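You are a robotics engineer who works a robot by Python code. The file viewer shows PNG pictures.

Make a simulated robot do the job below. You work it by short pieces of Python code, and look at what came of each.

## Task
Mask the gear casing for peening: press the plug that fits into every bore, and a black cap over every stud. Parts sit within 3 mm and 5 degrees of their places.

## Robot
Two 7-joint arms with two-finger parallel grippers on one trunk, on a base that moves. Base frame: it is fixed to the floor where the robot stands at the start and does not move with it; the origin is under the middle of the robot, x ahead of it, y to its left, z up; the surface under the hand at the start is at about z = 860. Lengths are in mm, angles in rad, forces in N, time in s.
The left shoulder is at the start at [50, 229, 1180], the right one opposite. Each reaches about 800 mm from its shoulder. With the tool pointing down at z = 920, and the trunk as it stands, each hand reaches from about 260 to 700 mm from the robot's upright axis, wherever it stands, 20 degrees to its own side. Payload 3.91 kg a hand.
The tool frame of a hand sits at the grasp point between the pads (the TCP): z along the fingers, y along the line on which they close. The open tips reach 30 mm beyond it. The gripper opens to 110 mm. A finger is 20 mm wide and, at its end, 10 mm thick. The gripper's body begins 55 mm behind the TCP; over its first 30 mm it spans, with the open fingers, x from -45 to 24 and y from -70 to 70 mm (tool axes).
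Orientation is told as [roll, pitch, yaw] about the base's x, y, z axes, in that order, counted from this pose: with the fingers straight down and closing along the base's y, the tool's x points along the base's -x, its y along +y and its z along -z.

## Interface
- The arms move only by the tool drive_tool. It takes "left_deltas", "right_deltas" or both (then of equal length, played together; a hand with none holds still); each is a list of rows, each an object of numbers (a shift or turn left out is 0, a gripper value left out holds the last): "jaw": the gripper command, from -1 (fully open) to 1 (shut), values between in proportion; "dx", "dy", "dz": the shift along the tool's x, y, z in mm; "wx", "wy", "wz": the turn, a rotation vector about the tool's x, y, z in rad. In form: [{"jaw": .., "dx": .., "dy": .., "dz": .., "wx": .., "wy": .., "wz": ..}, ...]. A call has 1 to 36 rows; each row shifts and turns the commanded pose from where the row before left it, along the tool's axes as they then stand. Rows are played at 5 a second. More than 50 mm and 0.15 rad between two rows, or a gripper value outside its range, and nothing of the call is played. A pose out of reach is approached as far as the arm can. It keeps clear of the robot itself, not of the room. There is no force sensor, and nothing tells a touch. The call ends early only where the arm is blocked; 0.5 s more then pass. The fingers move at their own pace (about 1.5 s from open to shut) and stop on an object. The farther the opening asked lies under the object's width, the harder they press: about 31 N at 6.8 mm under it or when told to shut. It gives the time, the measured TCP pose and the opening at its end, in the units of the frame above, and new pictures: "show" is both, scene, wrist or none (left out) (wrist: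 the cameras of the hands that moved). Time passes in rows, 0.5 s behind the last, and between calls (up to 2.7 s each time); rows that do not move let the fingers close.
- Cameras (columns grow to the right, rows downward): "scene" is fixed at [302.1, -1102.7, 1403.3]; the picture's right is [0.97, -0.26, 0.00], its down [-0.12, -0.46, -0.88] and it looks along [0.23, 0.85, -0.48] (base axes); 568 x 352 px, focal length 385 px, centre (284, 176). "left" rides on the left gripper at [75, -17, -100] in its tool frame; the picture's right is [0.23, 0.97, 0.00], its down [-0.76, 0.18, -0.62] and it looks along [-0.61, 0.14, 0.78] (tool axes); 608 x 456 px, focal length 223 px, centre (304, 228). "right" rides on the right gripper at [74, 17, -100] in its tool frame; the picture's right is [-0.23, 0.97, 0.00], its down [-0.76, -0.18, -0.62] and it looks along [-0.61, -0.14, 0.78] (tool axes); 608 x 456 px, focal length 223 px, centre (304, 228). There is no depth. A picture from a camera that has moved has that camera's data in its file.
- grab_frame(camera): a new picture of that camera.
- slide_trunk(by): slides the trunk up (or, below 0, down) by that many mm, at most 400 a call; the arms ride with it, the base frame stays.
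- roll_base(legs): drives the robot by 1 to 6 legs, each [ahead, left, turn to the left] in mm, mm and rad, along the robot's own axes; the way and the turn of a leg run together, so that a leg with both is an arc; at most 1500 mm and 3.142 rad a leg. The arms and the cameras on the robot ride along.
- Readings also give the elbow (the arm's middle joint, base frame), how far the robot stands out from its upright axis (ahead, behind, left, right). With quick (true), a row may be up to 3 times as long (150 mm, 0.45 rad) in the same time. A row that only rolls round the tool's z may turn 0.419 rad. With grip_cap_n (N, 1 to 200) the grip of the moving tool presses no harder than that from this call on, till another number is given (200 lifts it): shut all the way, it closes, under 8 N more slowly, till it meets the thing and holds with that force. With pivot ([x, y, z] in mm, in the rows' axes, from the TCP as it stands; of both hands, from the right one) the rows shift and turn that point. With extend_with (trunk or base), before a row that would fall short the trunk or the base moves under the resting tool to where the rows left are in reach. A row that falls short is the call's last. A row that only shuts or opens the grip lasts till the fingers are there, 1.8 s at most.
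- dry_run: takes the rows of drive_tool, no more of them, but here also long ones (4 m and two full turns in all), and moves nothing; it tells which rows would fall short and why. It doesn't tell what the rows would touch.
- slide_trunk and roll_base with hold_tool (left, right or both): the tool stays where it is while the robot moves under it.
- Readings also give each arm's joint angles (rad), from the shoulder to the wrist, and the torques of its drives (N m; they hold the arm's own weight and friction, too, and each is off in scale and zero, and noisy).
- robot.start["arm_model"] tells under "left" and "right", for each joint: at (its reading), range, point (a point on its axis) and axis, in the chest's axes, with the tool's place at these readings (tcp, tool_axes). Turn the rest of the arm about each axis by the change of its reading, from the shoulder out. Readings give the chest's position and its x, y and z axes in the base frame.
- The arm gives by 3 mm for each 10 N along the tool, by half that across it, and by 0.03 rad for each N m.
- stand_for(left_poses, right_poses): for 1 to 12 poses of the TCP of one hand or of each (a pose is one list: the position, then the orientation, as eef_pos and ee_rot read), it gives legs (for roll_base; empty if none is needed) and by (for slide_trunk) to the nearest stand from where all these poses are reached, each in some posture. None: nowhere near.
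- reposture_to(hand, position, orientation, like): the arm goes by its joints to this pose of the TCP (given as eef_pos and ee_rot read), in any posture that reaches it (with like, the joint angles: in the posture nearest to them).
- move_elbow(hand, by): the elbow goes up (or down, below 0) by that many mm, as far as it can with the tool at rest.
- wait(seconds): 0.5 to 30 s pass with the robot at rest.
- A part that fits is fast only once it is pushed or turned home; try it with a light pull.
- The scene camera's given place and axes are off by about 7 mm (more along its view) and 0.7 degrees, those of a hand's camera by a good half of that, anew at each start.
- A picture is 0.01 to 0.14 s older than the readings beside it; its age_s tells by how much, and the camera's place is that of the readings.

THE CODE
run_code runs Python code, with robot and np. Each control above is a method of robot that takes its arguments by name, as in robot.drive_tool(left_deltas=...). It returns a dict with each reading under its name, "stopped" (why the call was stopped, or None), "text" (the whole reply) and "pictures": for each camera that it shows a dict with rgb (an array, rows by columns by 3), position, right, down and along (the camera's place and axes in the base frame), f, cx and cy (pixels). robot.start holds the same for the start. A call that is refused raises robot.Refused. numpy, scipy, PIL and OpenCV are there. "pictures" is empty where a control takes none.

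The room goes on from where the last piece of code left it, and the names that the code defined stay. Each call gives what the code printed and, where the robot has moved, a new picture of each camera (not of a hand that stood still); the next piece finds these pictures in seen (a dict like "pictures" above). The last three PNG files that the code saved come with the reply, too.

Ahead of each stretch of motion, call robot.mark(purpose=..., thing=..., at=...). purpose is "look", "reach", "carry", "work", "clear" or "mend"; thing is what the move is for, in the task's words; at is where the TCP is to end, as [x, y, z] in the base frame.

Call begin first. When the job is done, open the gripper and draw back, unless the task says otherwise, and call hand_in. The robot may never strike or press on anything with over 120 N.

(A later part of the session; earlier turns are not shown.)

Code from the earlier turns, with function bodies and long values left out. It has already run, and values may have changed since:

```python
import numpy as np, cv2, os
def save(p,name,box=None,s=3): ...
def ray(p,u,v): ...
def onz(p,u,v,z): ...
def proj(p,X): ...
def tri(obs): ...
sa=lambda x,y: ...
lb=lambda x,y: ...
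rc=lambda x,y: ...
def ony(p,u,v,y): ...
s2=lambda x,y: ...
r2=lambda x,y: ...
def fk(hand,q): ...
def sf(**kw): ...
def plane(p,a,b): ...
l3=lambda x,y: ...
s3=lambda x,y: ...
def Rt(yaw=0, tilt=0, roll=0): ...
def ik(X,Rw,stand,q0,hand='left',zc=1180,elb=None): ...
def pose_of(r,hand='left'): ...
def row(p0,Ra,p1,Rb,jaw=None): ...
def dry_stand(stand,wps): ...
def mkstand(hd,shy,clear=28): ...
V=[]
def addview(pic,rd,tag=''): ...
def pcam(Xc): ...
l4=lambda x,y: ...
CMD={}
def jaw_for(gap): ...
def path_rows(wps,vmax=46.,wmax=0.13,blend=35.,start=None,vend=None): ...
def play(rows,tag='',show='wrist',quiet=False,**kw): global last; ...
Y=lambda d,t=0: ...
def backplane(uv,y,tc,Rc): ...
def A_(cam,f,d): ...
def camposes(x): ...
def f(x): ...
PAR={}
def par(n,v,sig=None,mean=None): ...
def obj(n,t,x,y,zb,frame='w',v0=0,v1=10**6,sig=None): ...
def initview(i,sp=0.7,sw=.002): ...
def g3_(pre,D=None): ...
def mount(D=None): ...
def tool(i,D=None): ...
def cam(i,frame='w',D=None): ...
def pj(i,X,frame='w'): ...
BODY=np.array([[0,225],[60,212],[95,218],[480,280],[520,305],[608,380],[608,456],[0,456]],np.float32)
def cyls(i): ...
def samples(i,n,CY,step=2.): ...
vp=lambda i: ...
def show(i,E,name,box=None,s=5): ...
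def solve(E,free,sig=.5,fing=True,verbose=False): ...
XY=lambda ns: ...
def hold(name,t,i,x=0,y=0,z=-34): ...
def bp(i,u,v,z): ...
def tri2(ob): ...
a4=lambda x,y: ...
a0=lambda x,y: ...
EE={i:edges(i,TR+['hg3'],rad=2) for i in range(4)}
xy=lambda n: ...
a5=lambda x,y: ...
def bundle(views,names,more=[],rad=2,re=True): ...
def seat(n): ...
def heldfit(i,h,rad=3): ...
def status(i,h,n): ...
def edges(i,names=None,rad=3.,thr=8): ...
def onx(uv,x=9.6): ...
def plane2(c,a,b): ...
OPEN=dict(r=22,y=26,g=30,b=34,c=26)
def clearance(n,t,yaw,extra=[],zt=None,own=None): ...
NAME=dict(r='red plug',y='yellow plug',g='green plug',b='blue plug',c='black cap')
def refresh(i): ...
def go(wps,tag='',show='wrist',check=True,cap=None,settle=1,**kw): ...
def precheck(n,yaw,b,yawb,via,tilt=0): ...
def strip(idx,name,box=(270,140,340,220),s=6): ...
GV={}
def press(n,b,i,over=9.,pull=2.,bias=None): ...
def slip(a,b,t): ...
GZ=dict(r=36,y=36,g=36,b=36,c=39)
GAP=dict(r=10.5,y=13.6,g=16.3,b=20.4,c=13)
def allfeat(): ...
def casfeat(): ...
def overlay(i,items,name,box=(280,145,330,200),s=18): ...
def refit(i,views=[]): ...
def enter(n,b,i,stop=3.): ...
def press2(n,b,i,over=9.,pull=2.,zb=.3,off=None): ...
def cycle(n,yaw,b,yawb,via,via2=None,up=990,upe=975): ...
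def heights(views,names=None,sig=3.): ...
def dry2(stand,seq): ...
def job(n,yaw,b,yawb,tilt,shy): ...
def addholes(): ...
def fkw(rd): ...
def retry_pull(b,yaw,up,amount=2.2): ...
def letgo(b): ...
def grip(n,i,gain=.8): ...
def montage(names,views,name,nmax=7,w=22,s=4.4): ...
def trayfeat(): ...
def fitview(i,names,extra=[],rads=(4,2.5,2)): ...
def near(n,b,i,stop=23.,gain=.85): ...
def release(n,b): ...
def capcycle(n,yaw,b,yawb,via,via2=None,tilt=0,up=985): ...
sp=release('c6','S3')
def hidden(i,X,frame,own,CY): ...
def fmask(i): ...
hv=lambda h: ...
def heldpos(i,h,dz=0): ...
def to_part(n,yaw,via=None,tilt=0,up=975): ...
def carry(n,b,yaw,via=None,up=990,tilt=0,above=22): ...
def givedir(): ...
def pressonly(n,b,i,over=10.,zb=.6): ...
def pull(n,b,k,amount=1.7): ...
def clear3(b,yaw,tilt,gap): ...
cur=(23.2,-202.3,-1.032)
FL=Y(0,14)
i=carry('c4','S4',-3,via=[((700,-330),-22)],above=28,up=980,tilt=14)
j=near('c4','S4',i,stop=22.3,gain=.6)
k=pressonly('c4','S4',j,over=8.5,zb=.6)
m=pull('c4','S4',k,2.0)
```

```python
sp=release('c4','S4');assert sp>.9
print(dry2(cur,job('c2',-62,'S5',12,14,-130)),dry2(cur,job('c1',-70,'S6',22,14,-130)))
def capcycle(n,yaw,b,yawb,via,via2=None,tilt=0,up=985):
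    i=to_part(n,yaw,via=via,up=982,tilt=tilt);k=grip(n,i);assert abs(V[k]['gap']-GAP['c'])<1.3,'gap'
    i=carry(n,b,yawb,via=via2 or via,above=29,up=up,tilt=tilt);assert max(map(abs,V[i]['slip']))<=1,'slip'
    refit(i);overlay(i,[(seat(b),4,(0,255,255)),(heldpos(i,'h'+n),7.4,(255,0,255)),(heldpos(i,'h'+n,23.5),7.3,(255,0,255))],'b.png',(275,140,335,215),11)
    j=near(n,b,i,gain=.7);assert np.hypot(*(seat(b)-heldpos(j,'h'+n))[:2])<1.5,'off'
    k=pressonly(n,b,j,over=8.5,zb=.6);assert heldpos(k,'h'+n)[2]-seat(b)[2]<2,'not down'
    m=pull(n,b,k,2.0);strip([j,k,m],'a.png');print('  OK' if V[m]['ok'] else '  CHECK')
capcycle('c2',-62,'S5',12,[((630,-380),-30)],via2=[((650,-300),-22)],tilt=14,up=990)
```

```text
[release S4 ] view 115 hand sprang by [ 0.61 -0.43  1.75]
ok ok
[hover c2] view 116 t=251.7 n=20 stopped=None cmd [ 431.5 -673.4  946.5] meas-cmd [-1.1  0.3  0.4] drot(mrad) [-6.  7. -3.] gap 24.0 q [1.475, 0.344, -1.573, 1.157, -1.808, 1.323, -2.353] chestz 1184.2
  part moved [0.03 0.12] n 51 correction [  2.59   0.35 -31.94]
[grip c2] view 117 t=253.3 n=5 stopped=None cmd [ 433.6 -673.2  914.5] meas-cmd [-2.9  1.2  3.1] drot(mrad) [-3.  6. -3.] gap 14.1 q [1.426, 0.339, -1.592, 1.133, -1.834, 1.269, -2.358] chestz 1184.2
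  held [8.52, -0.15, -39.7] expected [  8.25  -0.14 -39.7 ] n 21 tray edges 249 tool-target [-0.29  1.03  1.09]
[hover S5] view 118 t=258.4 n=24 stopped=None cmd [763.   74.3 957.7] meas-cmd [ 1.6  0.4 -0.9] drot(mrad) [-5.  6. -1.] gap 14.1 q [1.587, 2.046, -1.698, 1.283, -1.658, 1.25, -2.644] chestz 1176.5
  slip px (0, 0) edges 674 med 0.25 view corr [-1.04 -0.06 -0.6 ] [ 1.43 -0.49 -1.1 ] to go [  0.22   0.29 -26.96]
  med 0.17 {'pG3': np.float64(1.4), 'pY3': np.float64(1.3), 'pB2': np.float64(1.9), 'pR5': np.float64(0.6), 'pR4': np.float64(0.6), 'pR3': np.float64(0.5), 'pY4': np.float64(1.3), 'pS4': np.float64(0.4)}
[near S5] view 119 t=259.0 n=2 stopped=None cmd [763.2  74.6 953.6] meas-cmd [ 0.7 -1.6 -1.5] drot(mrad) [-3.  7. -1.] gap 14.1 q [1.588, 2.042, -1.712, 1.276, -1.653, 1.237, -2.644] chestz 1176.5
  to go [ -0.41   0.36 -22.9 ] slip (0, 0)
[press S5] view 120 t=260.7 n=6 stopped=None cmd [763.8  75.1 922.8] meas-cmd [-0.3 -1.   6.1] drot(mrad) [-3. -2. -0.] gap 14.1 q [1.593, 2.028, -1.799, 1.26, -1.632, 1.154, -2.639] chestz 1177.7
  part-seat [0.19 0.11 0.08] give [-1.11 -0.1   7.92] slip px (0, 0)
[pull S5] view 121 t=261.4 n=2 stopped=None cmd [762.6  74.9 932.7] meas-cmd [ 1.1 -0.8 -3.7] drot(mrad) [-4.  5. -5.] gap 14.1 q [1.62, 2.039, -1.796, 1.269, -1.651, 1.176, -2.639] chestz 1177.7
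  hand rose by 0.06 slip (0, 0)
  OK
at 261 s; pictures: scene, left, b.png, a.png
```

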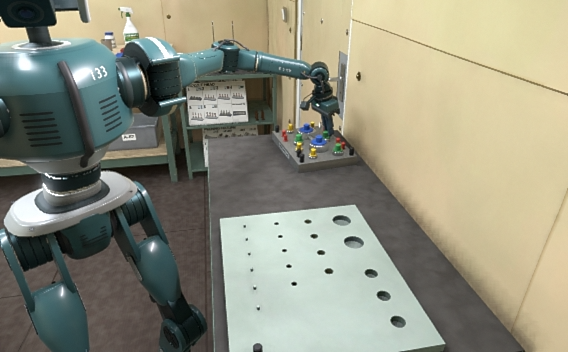

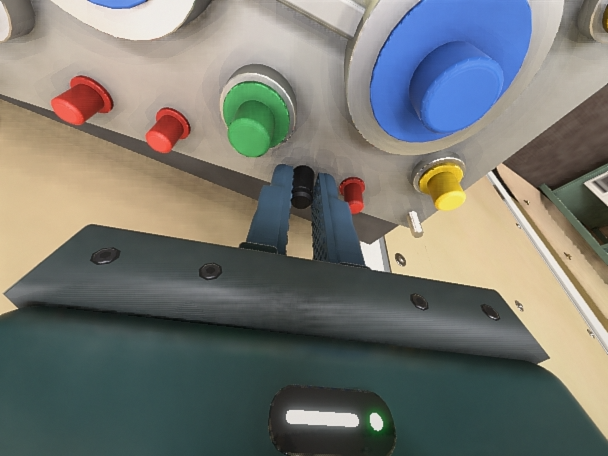

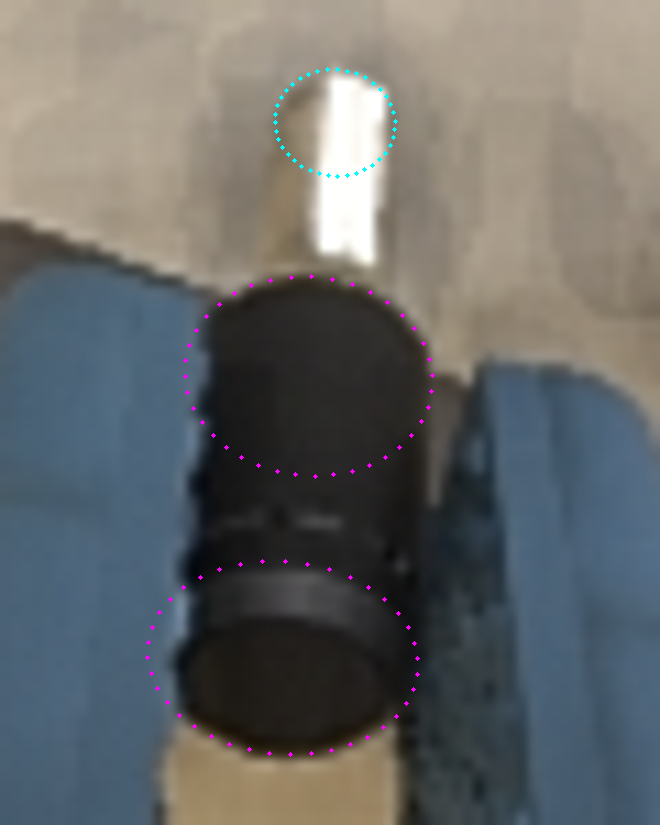

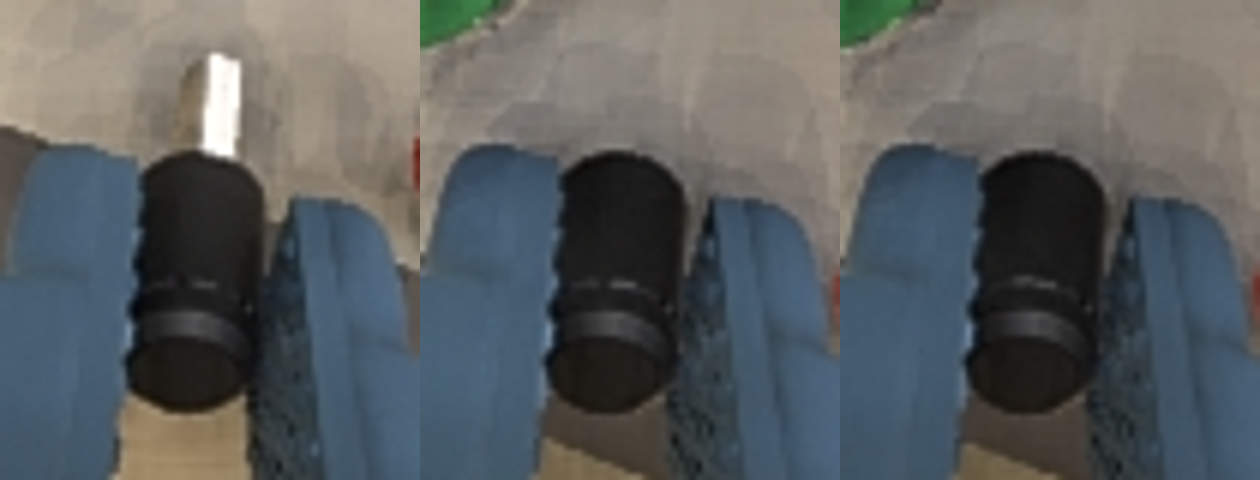

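```python
sp=release('c2','S5');assert sp>.9
capcycle('c1',-70,'S6',22,[((620,-330),-26)],via2=[((630,-280),-20)],tilt=14,up=992)
```

```text
[release S5 ] view 122 hand sprang by [-1.16  0.4   2.24]
[hover c1] view 123 t=267.2 n=25 stopped=None cmd [ 357.9 -709.   946.5] meas-cmd [-2.  -1.3  2.4] drot(mrad) [-6.  3. -0.] gap 24.0 q [1.485, 0.15, -1.592, 1.044, -1.789, 1.311, -2.407] chestz 1182.4
  part moved [0.08 0.  ] n 49 correction [  2.67   1.1  -33.04]
[grip c1] view 124 t=268.7 n=5 stopped=None cmd [ 360.  -708.1  913.4] meas-cmd [-3.7  0.3  2.1] drot(mrad) [-6.  3. -0.] gap 13.7 q [1.435, 0.147, -1.614, 1.023, -1.815, 1.257, -2.41] chestz 1182.3
  held [7.18, -0.18, -38.16] expected [  7.69  -0.36 -38.16] n 20 tray edges 111 tool-target [ 0.1   0.65 -0.47]
[hover S6] view 125 t=274.4 n=27 stopped=None cmd [761.5 163.8 956.2] meas-cmd [-0.4 -0.2 -2.7] drot(mrad) [-0.  3. -6.] gap 13.6 q [1.662, 2.072, -1.738, 1.045, -1.662, 1.251, -2.733] chestz 1182.8
  slip px (0, 0) edges 276 med 0.26 view corr [-0.53  0.58  0.43] [-1.47  0.65  0.37] to go [  1.1    0.29 -26.84]
  med 0.17 {'pR3': np.float64(0.9), 'pY4': np.float64(1.3), 'pS5': np.float64(0.7)}
[near S6] view 126 t=275.2 n=2 stopped=None cmd [762.1 164.  952.4] meas-cmd [-0.6 -0.3 -0.2] drot(mrad) [-0.  3. -6.] gap 13.6 q [1.665, 2.068, -1.749, 1.038, -1.658, 1.244, -2.735] chestz 1182.8
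  to go [  0.27   0.55 -24.02] slip (0, 0)
[press S6] view 127 t=276.6 n=6 stopped=None cmd [763.4 165.  920.5] meas-cmd [-1.4 -1.   7.4] drot(mrad) [ 1. -2. -3.] gap 13.6 q [1.705, 2.056, -1.84, 1.012, -1.641, 1.185, -2.74] chestz 1178.6
  part-seat [-0.39 -0.46  1.1 ] give [-1.7  -0.94  8.93] slip px (0, 0)
[pull S6] view 128 t=277.3 n=2 stopped=None cmd [762.1 164.5 931.4] meas-cmd [ 0.1 -0.4 -3.5] drot(mrad) [-1.  3. -7.] gap 13.6 q [1.689, 2.063, -1.82, 1.026, -1.639, 1.196, -2.738] chestz 1178.3
  hand rose by 0.06 slip (0, 0)
  OK
at 277 s; pictures: scene, left, b.png, a.png
```

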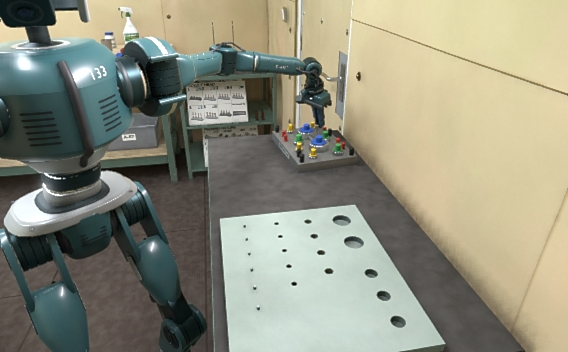

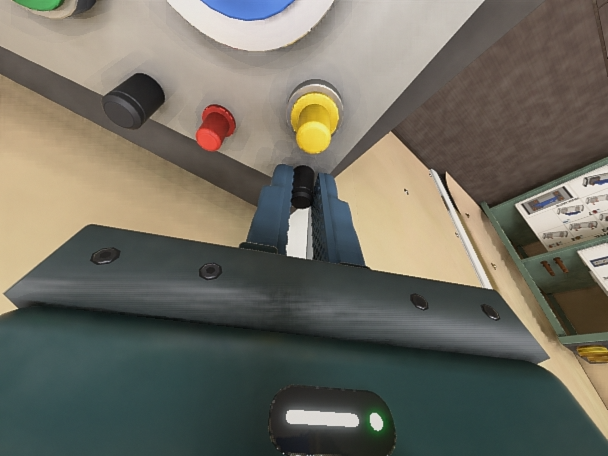

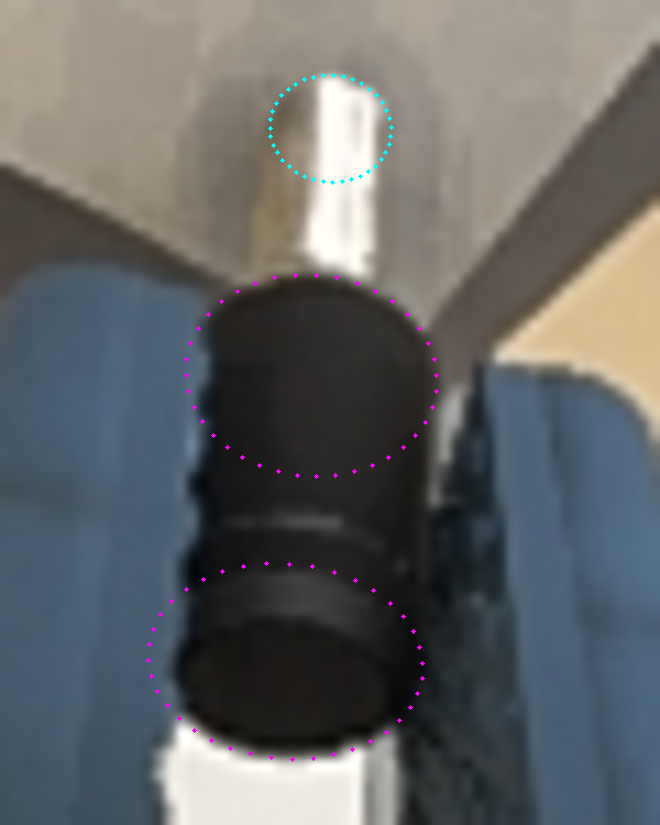

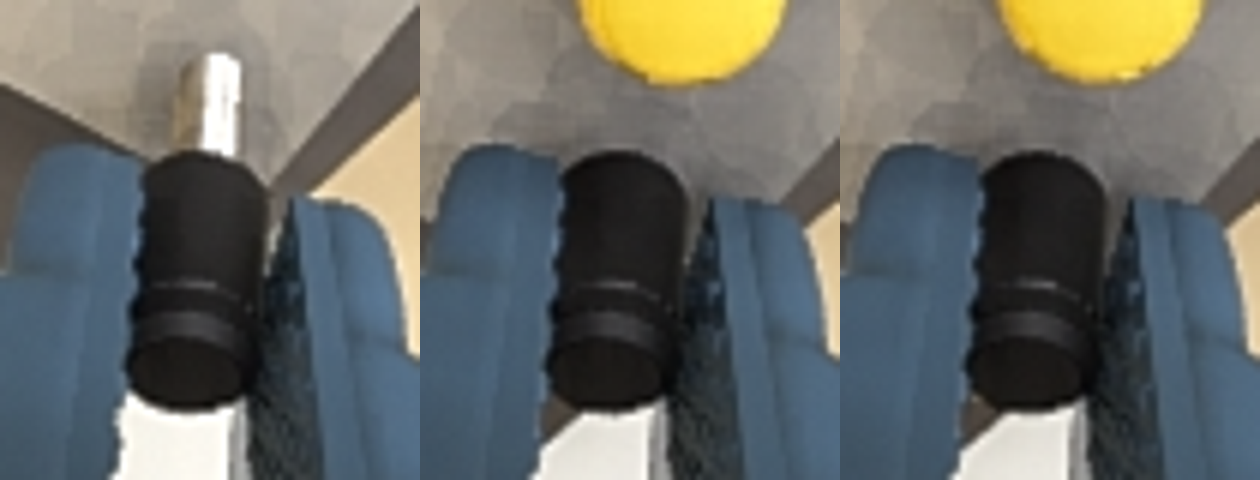

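```python
sp=release('c1','S6');assert sp>.9
robot.mark(purpose='clear',thing='gear casing',at=[620,20,1070])
i=go([(np.r_[CMD['p'][:2],1005],None,None),((620,20,1070),Y(0,14),-1.)],'draw back',blend=25)
fitview(i,casfeat())
heights([94,97,101,104,108,111,115,118,122,125,129,i])
print(len(EE[i]),np.median([abs(e['r']) for e in EE[i]]),g3_(f'v{i}t'))
save(V[i],'a.png',(150,40,460,260),4.5);show(i,EE[i],'b.png')
```

```text
[release S6 ] view 129 hand sprang by [0.3  1.36 1.09]
[draw back] view 130 t=280.2 n=10 stopped=None cmd [ 620.   20. 1070.] meas-cmd [ 2.7 -0.   0.2] drot(mrad) [ 1. -1. -3.] gap 109.9 q [1.553, 2.403, -1.316, 1.974, -1.6, 1.588, -2.546] chestz 1179.8
{'pG1': (1.28, 0.08), 'pG2': (1.11, 0.12), 'pG3': (1.15, 0.05), 'pY1': (0.73, 0.39), 'pY2': (1.59, 0.2), 'pY3': (1.48, 0.17), 'pR1': (0.55, 0.09), 'pR2': (0.54, 0.11), 'pB1': (1.24, 0.06), 'pB2': (1.56, 0.06), 'pR5': (0.44, 0.07), 'pR4': (0.33, 0.06), 'pR3': (0.45, 0.08), 'pY4': (1.41, 0.09), 'pS1': (0.77, 0.2), 'pS2': (0.43, 0.24), 'pS3': (0.08, 0.26), 'pS4': (0.35, 0.11), 'pS5': (0.33, 0.11), 'pS6': (0.07, 0.21)}
988 0.17166998388900712 [-0.84 -0.24  0.6 ]
at 280 s; pictures: scene, left, a.png, b.png
```

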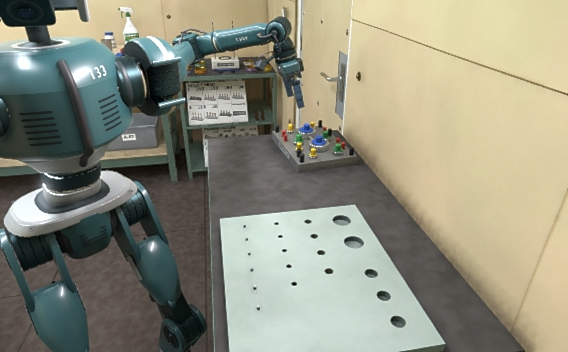

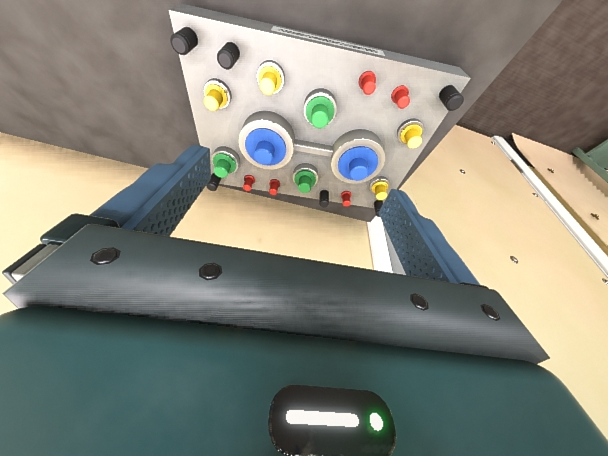

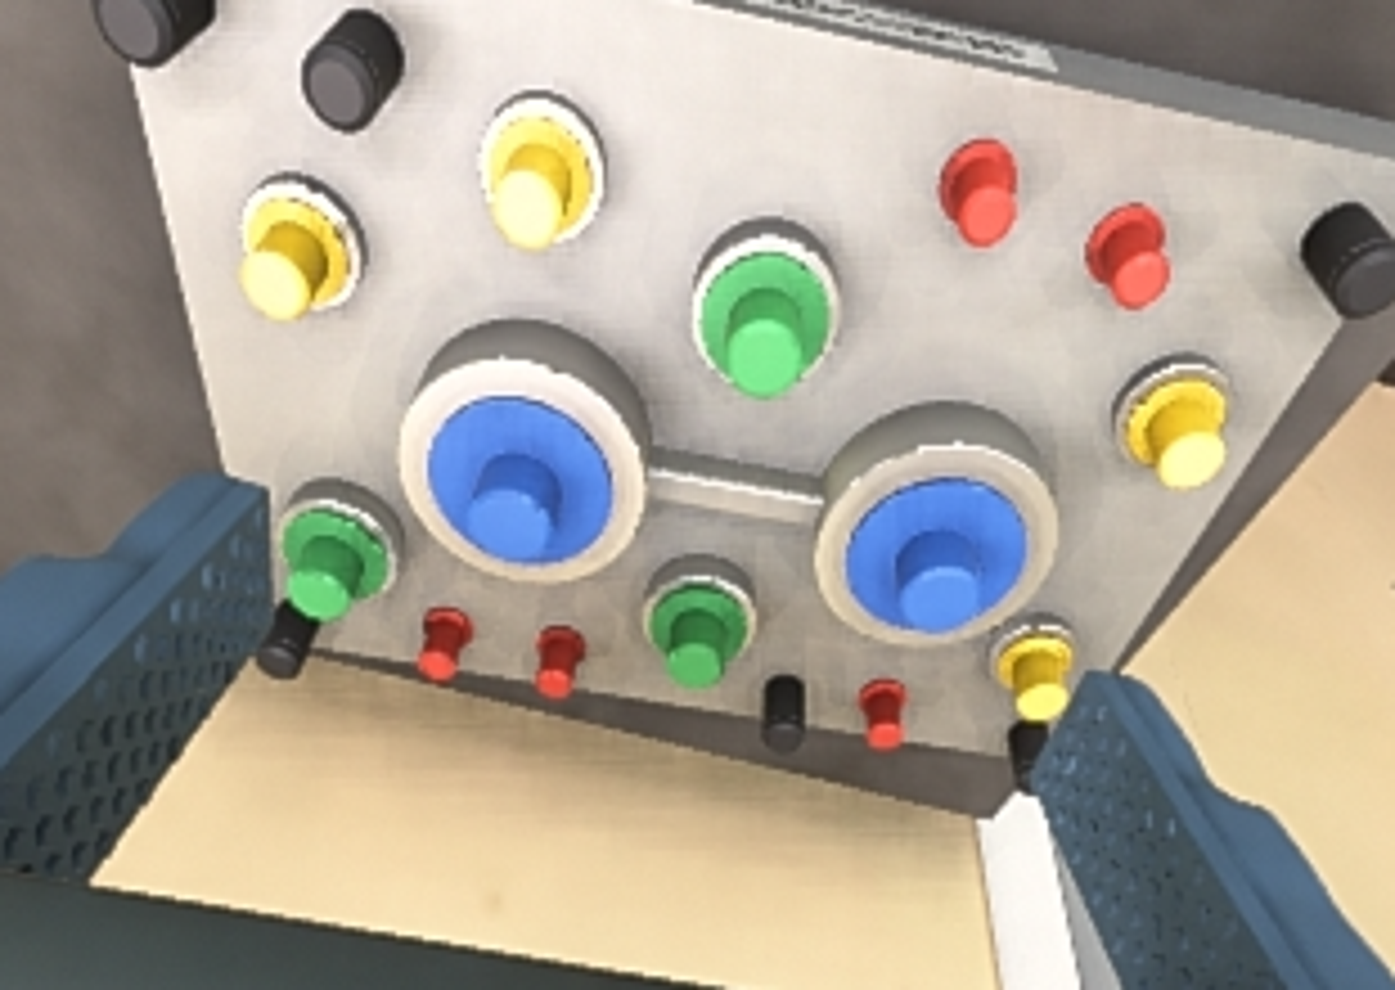

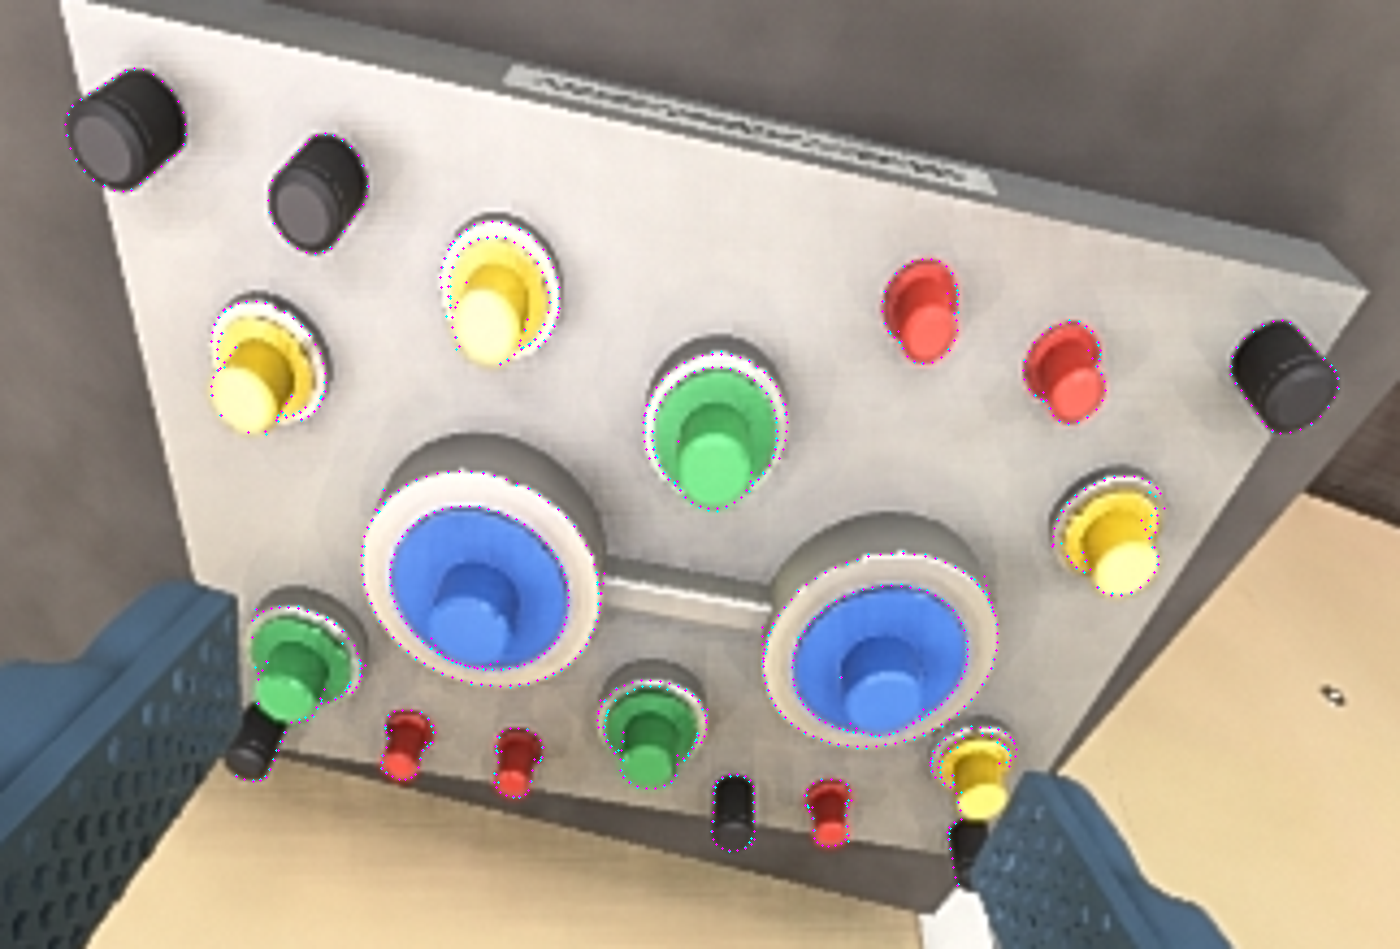

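Request:
hand_in()

```text
Handed in.
```

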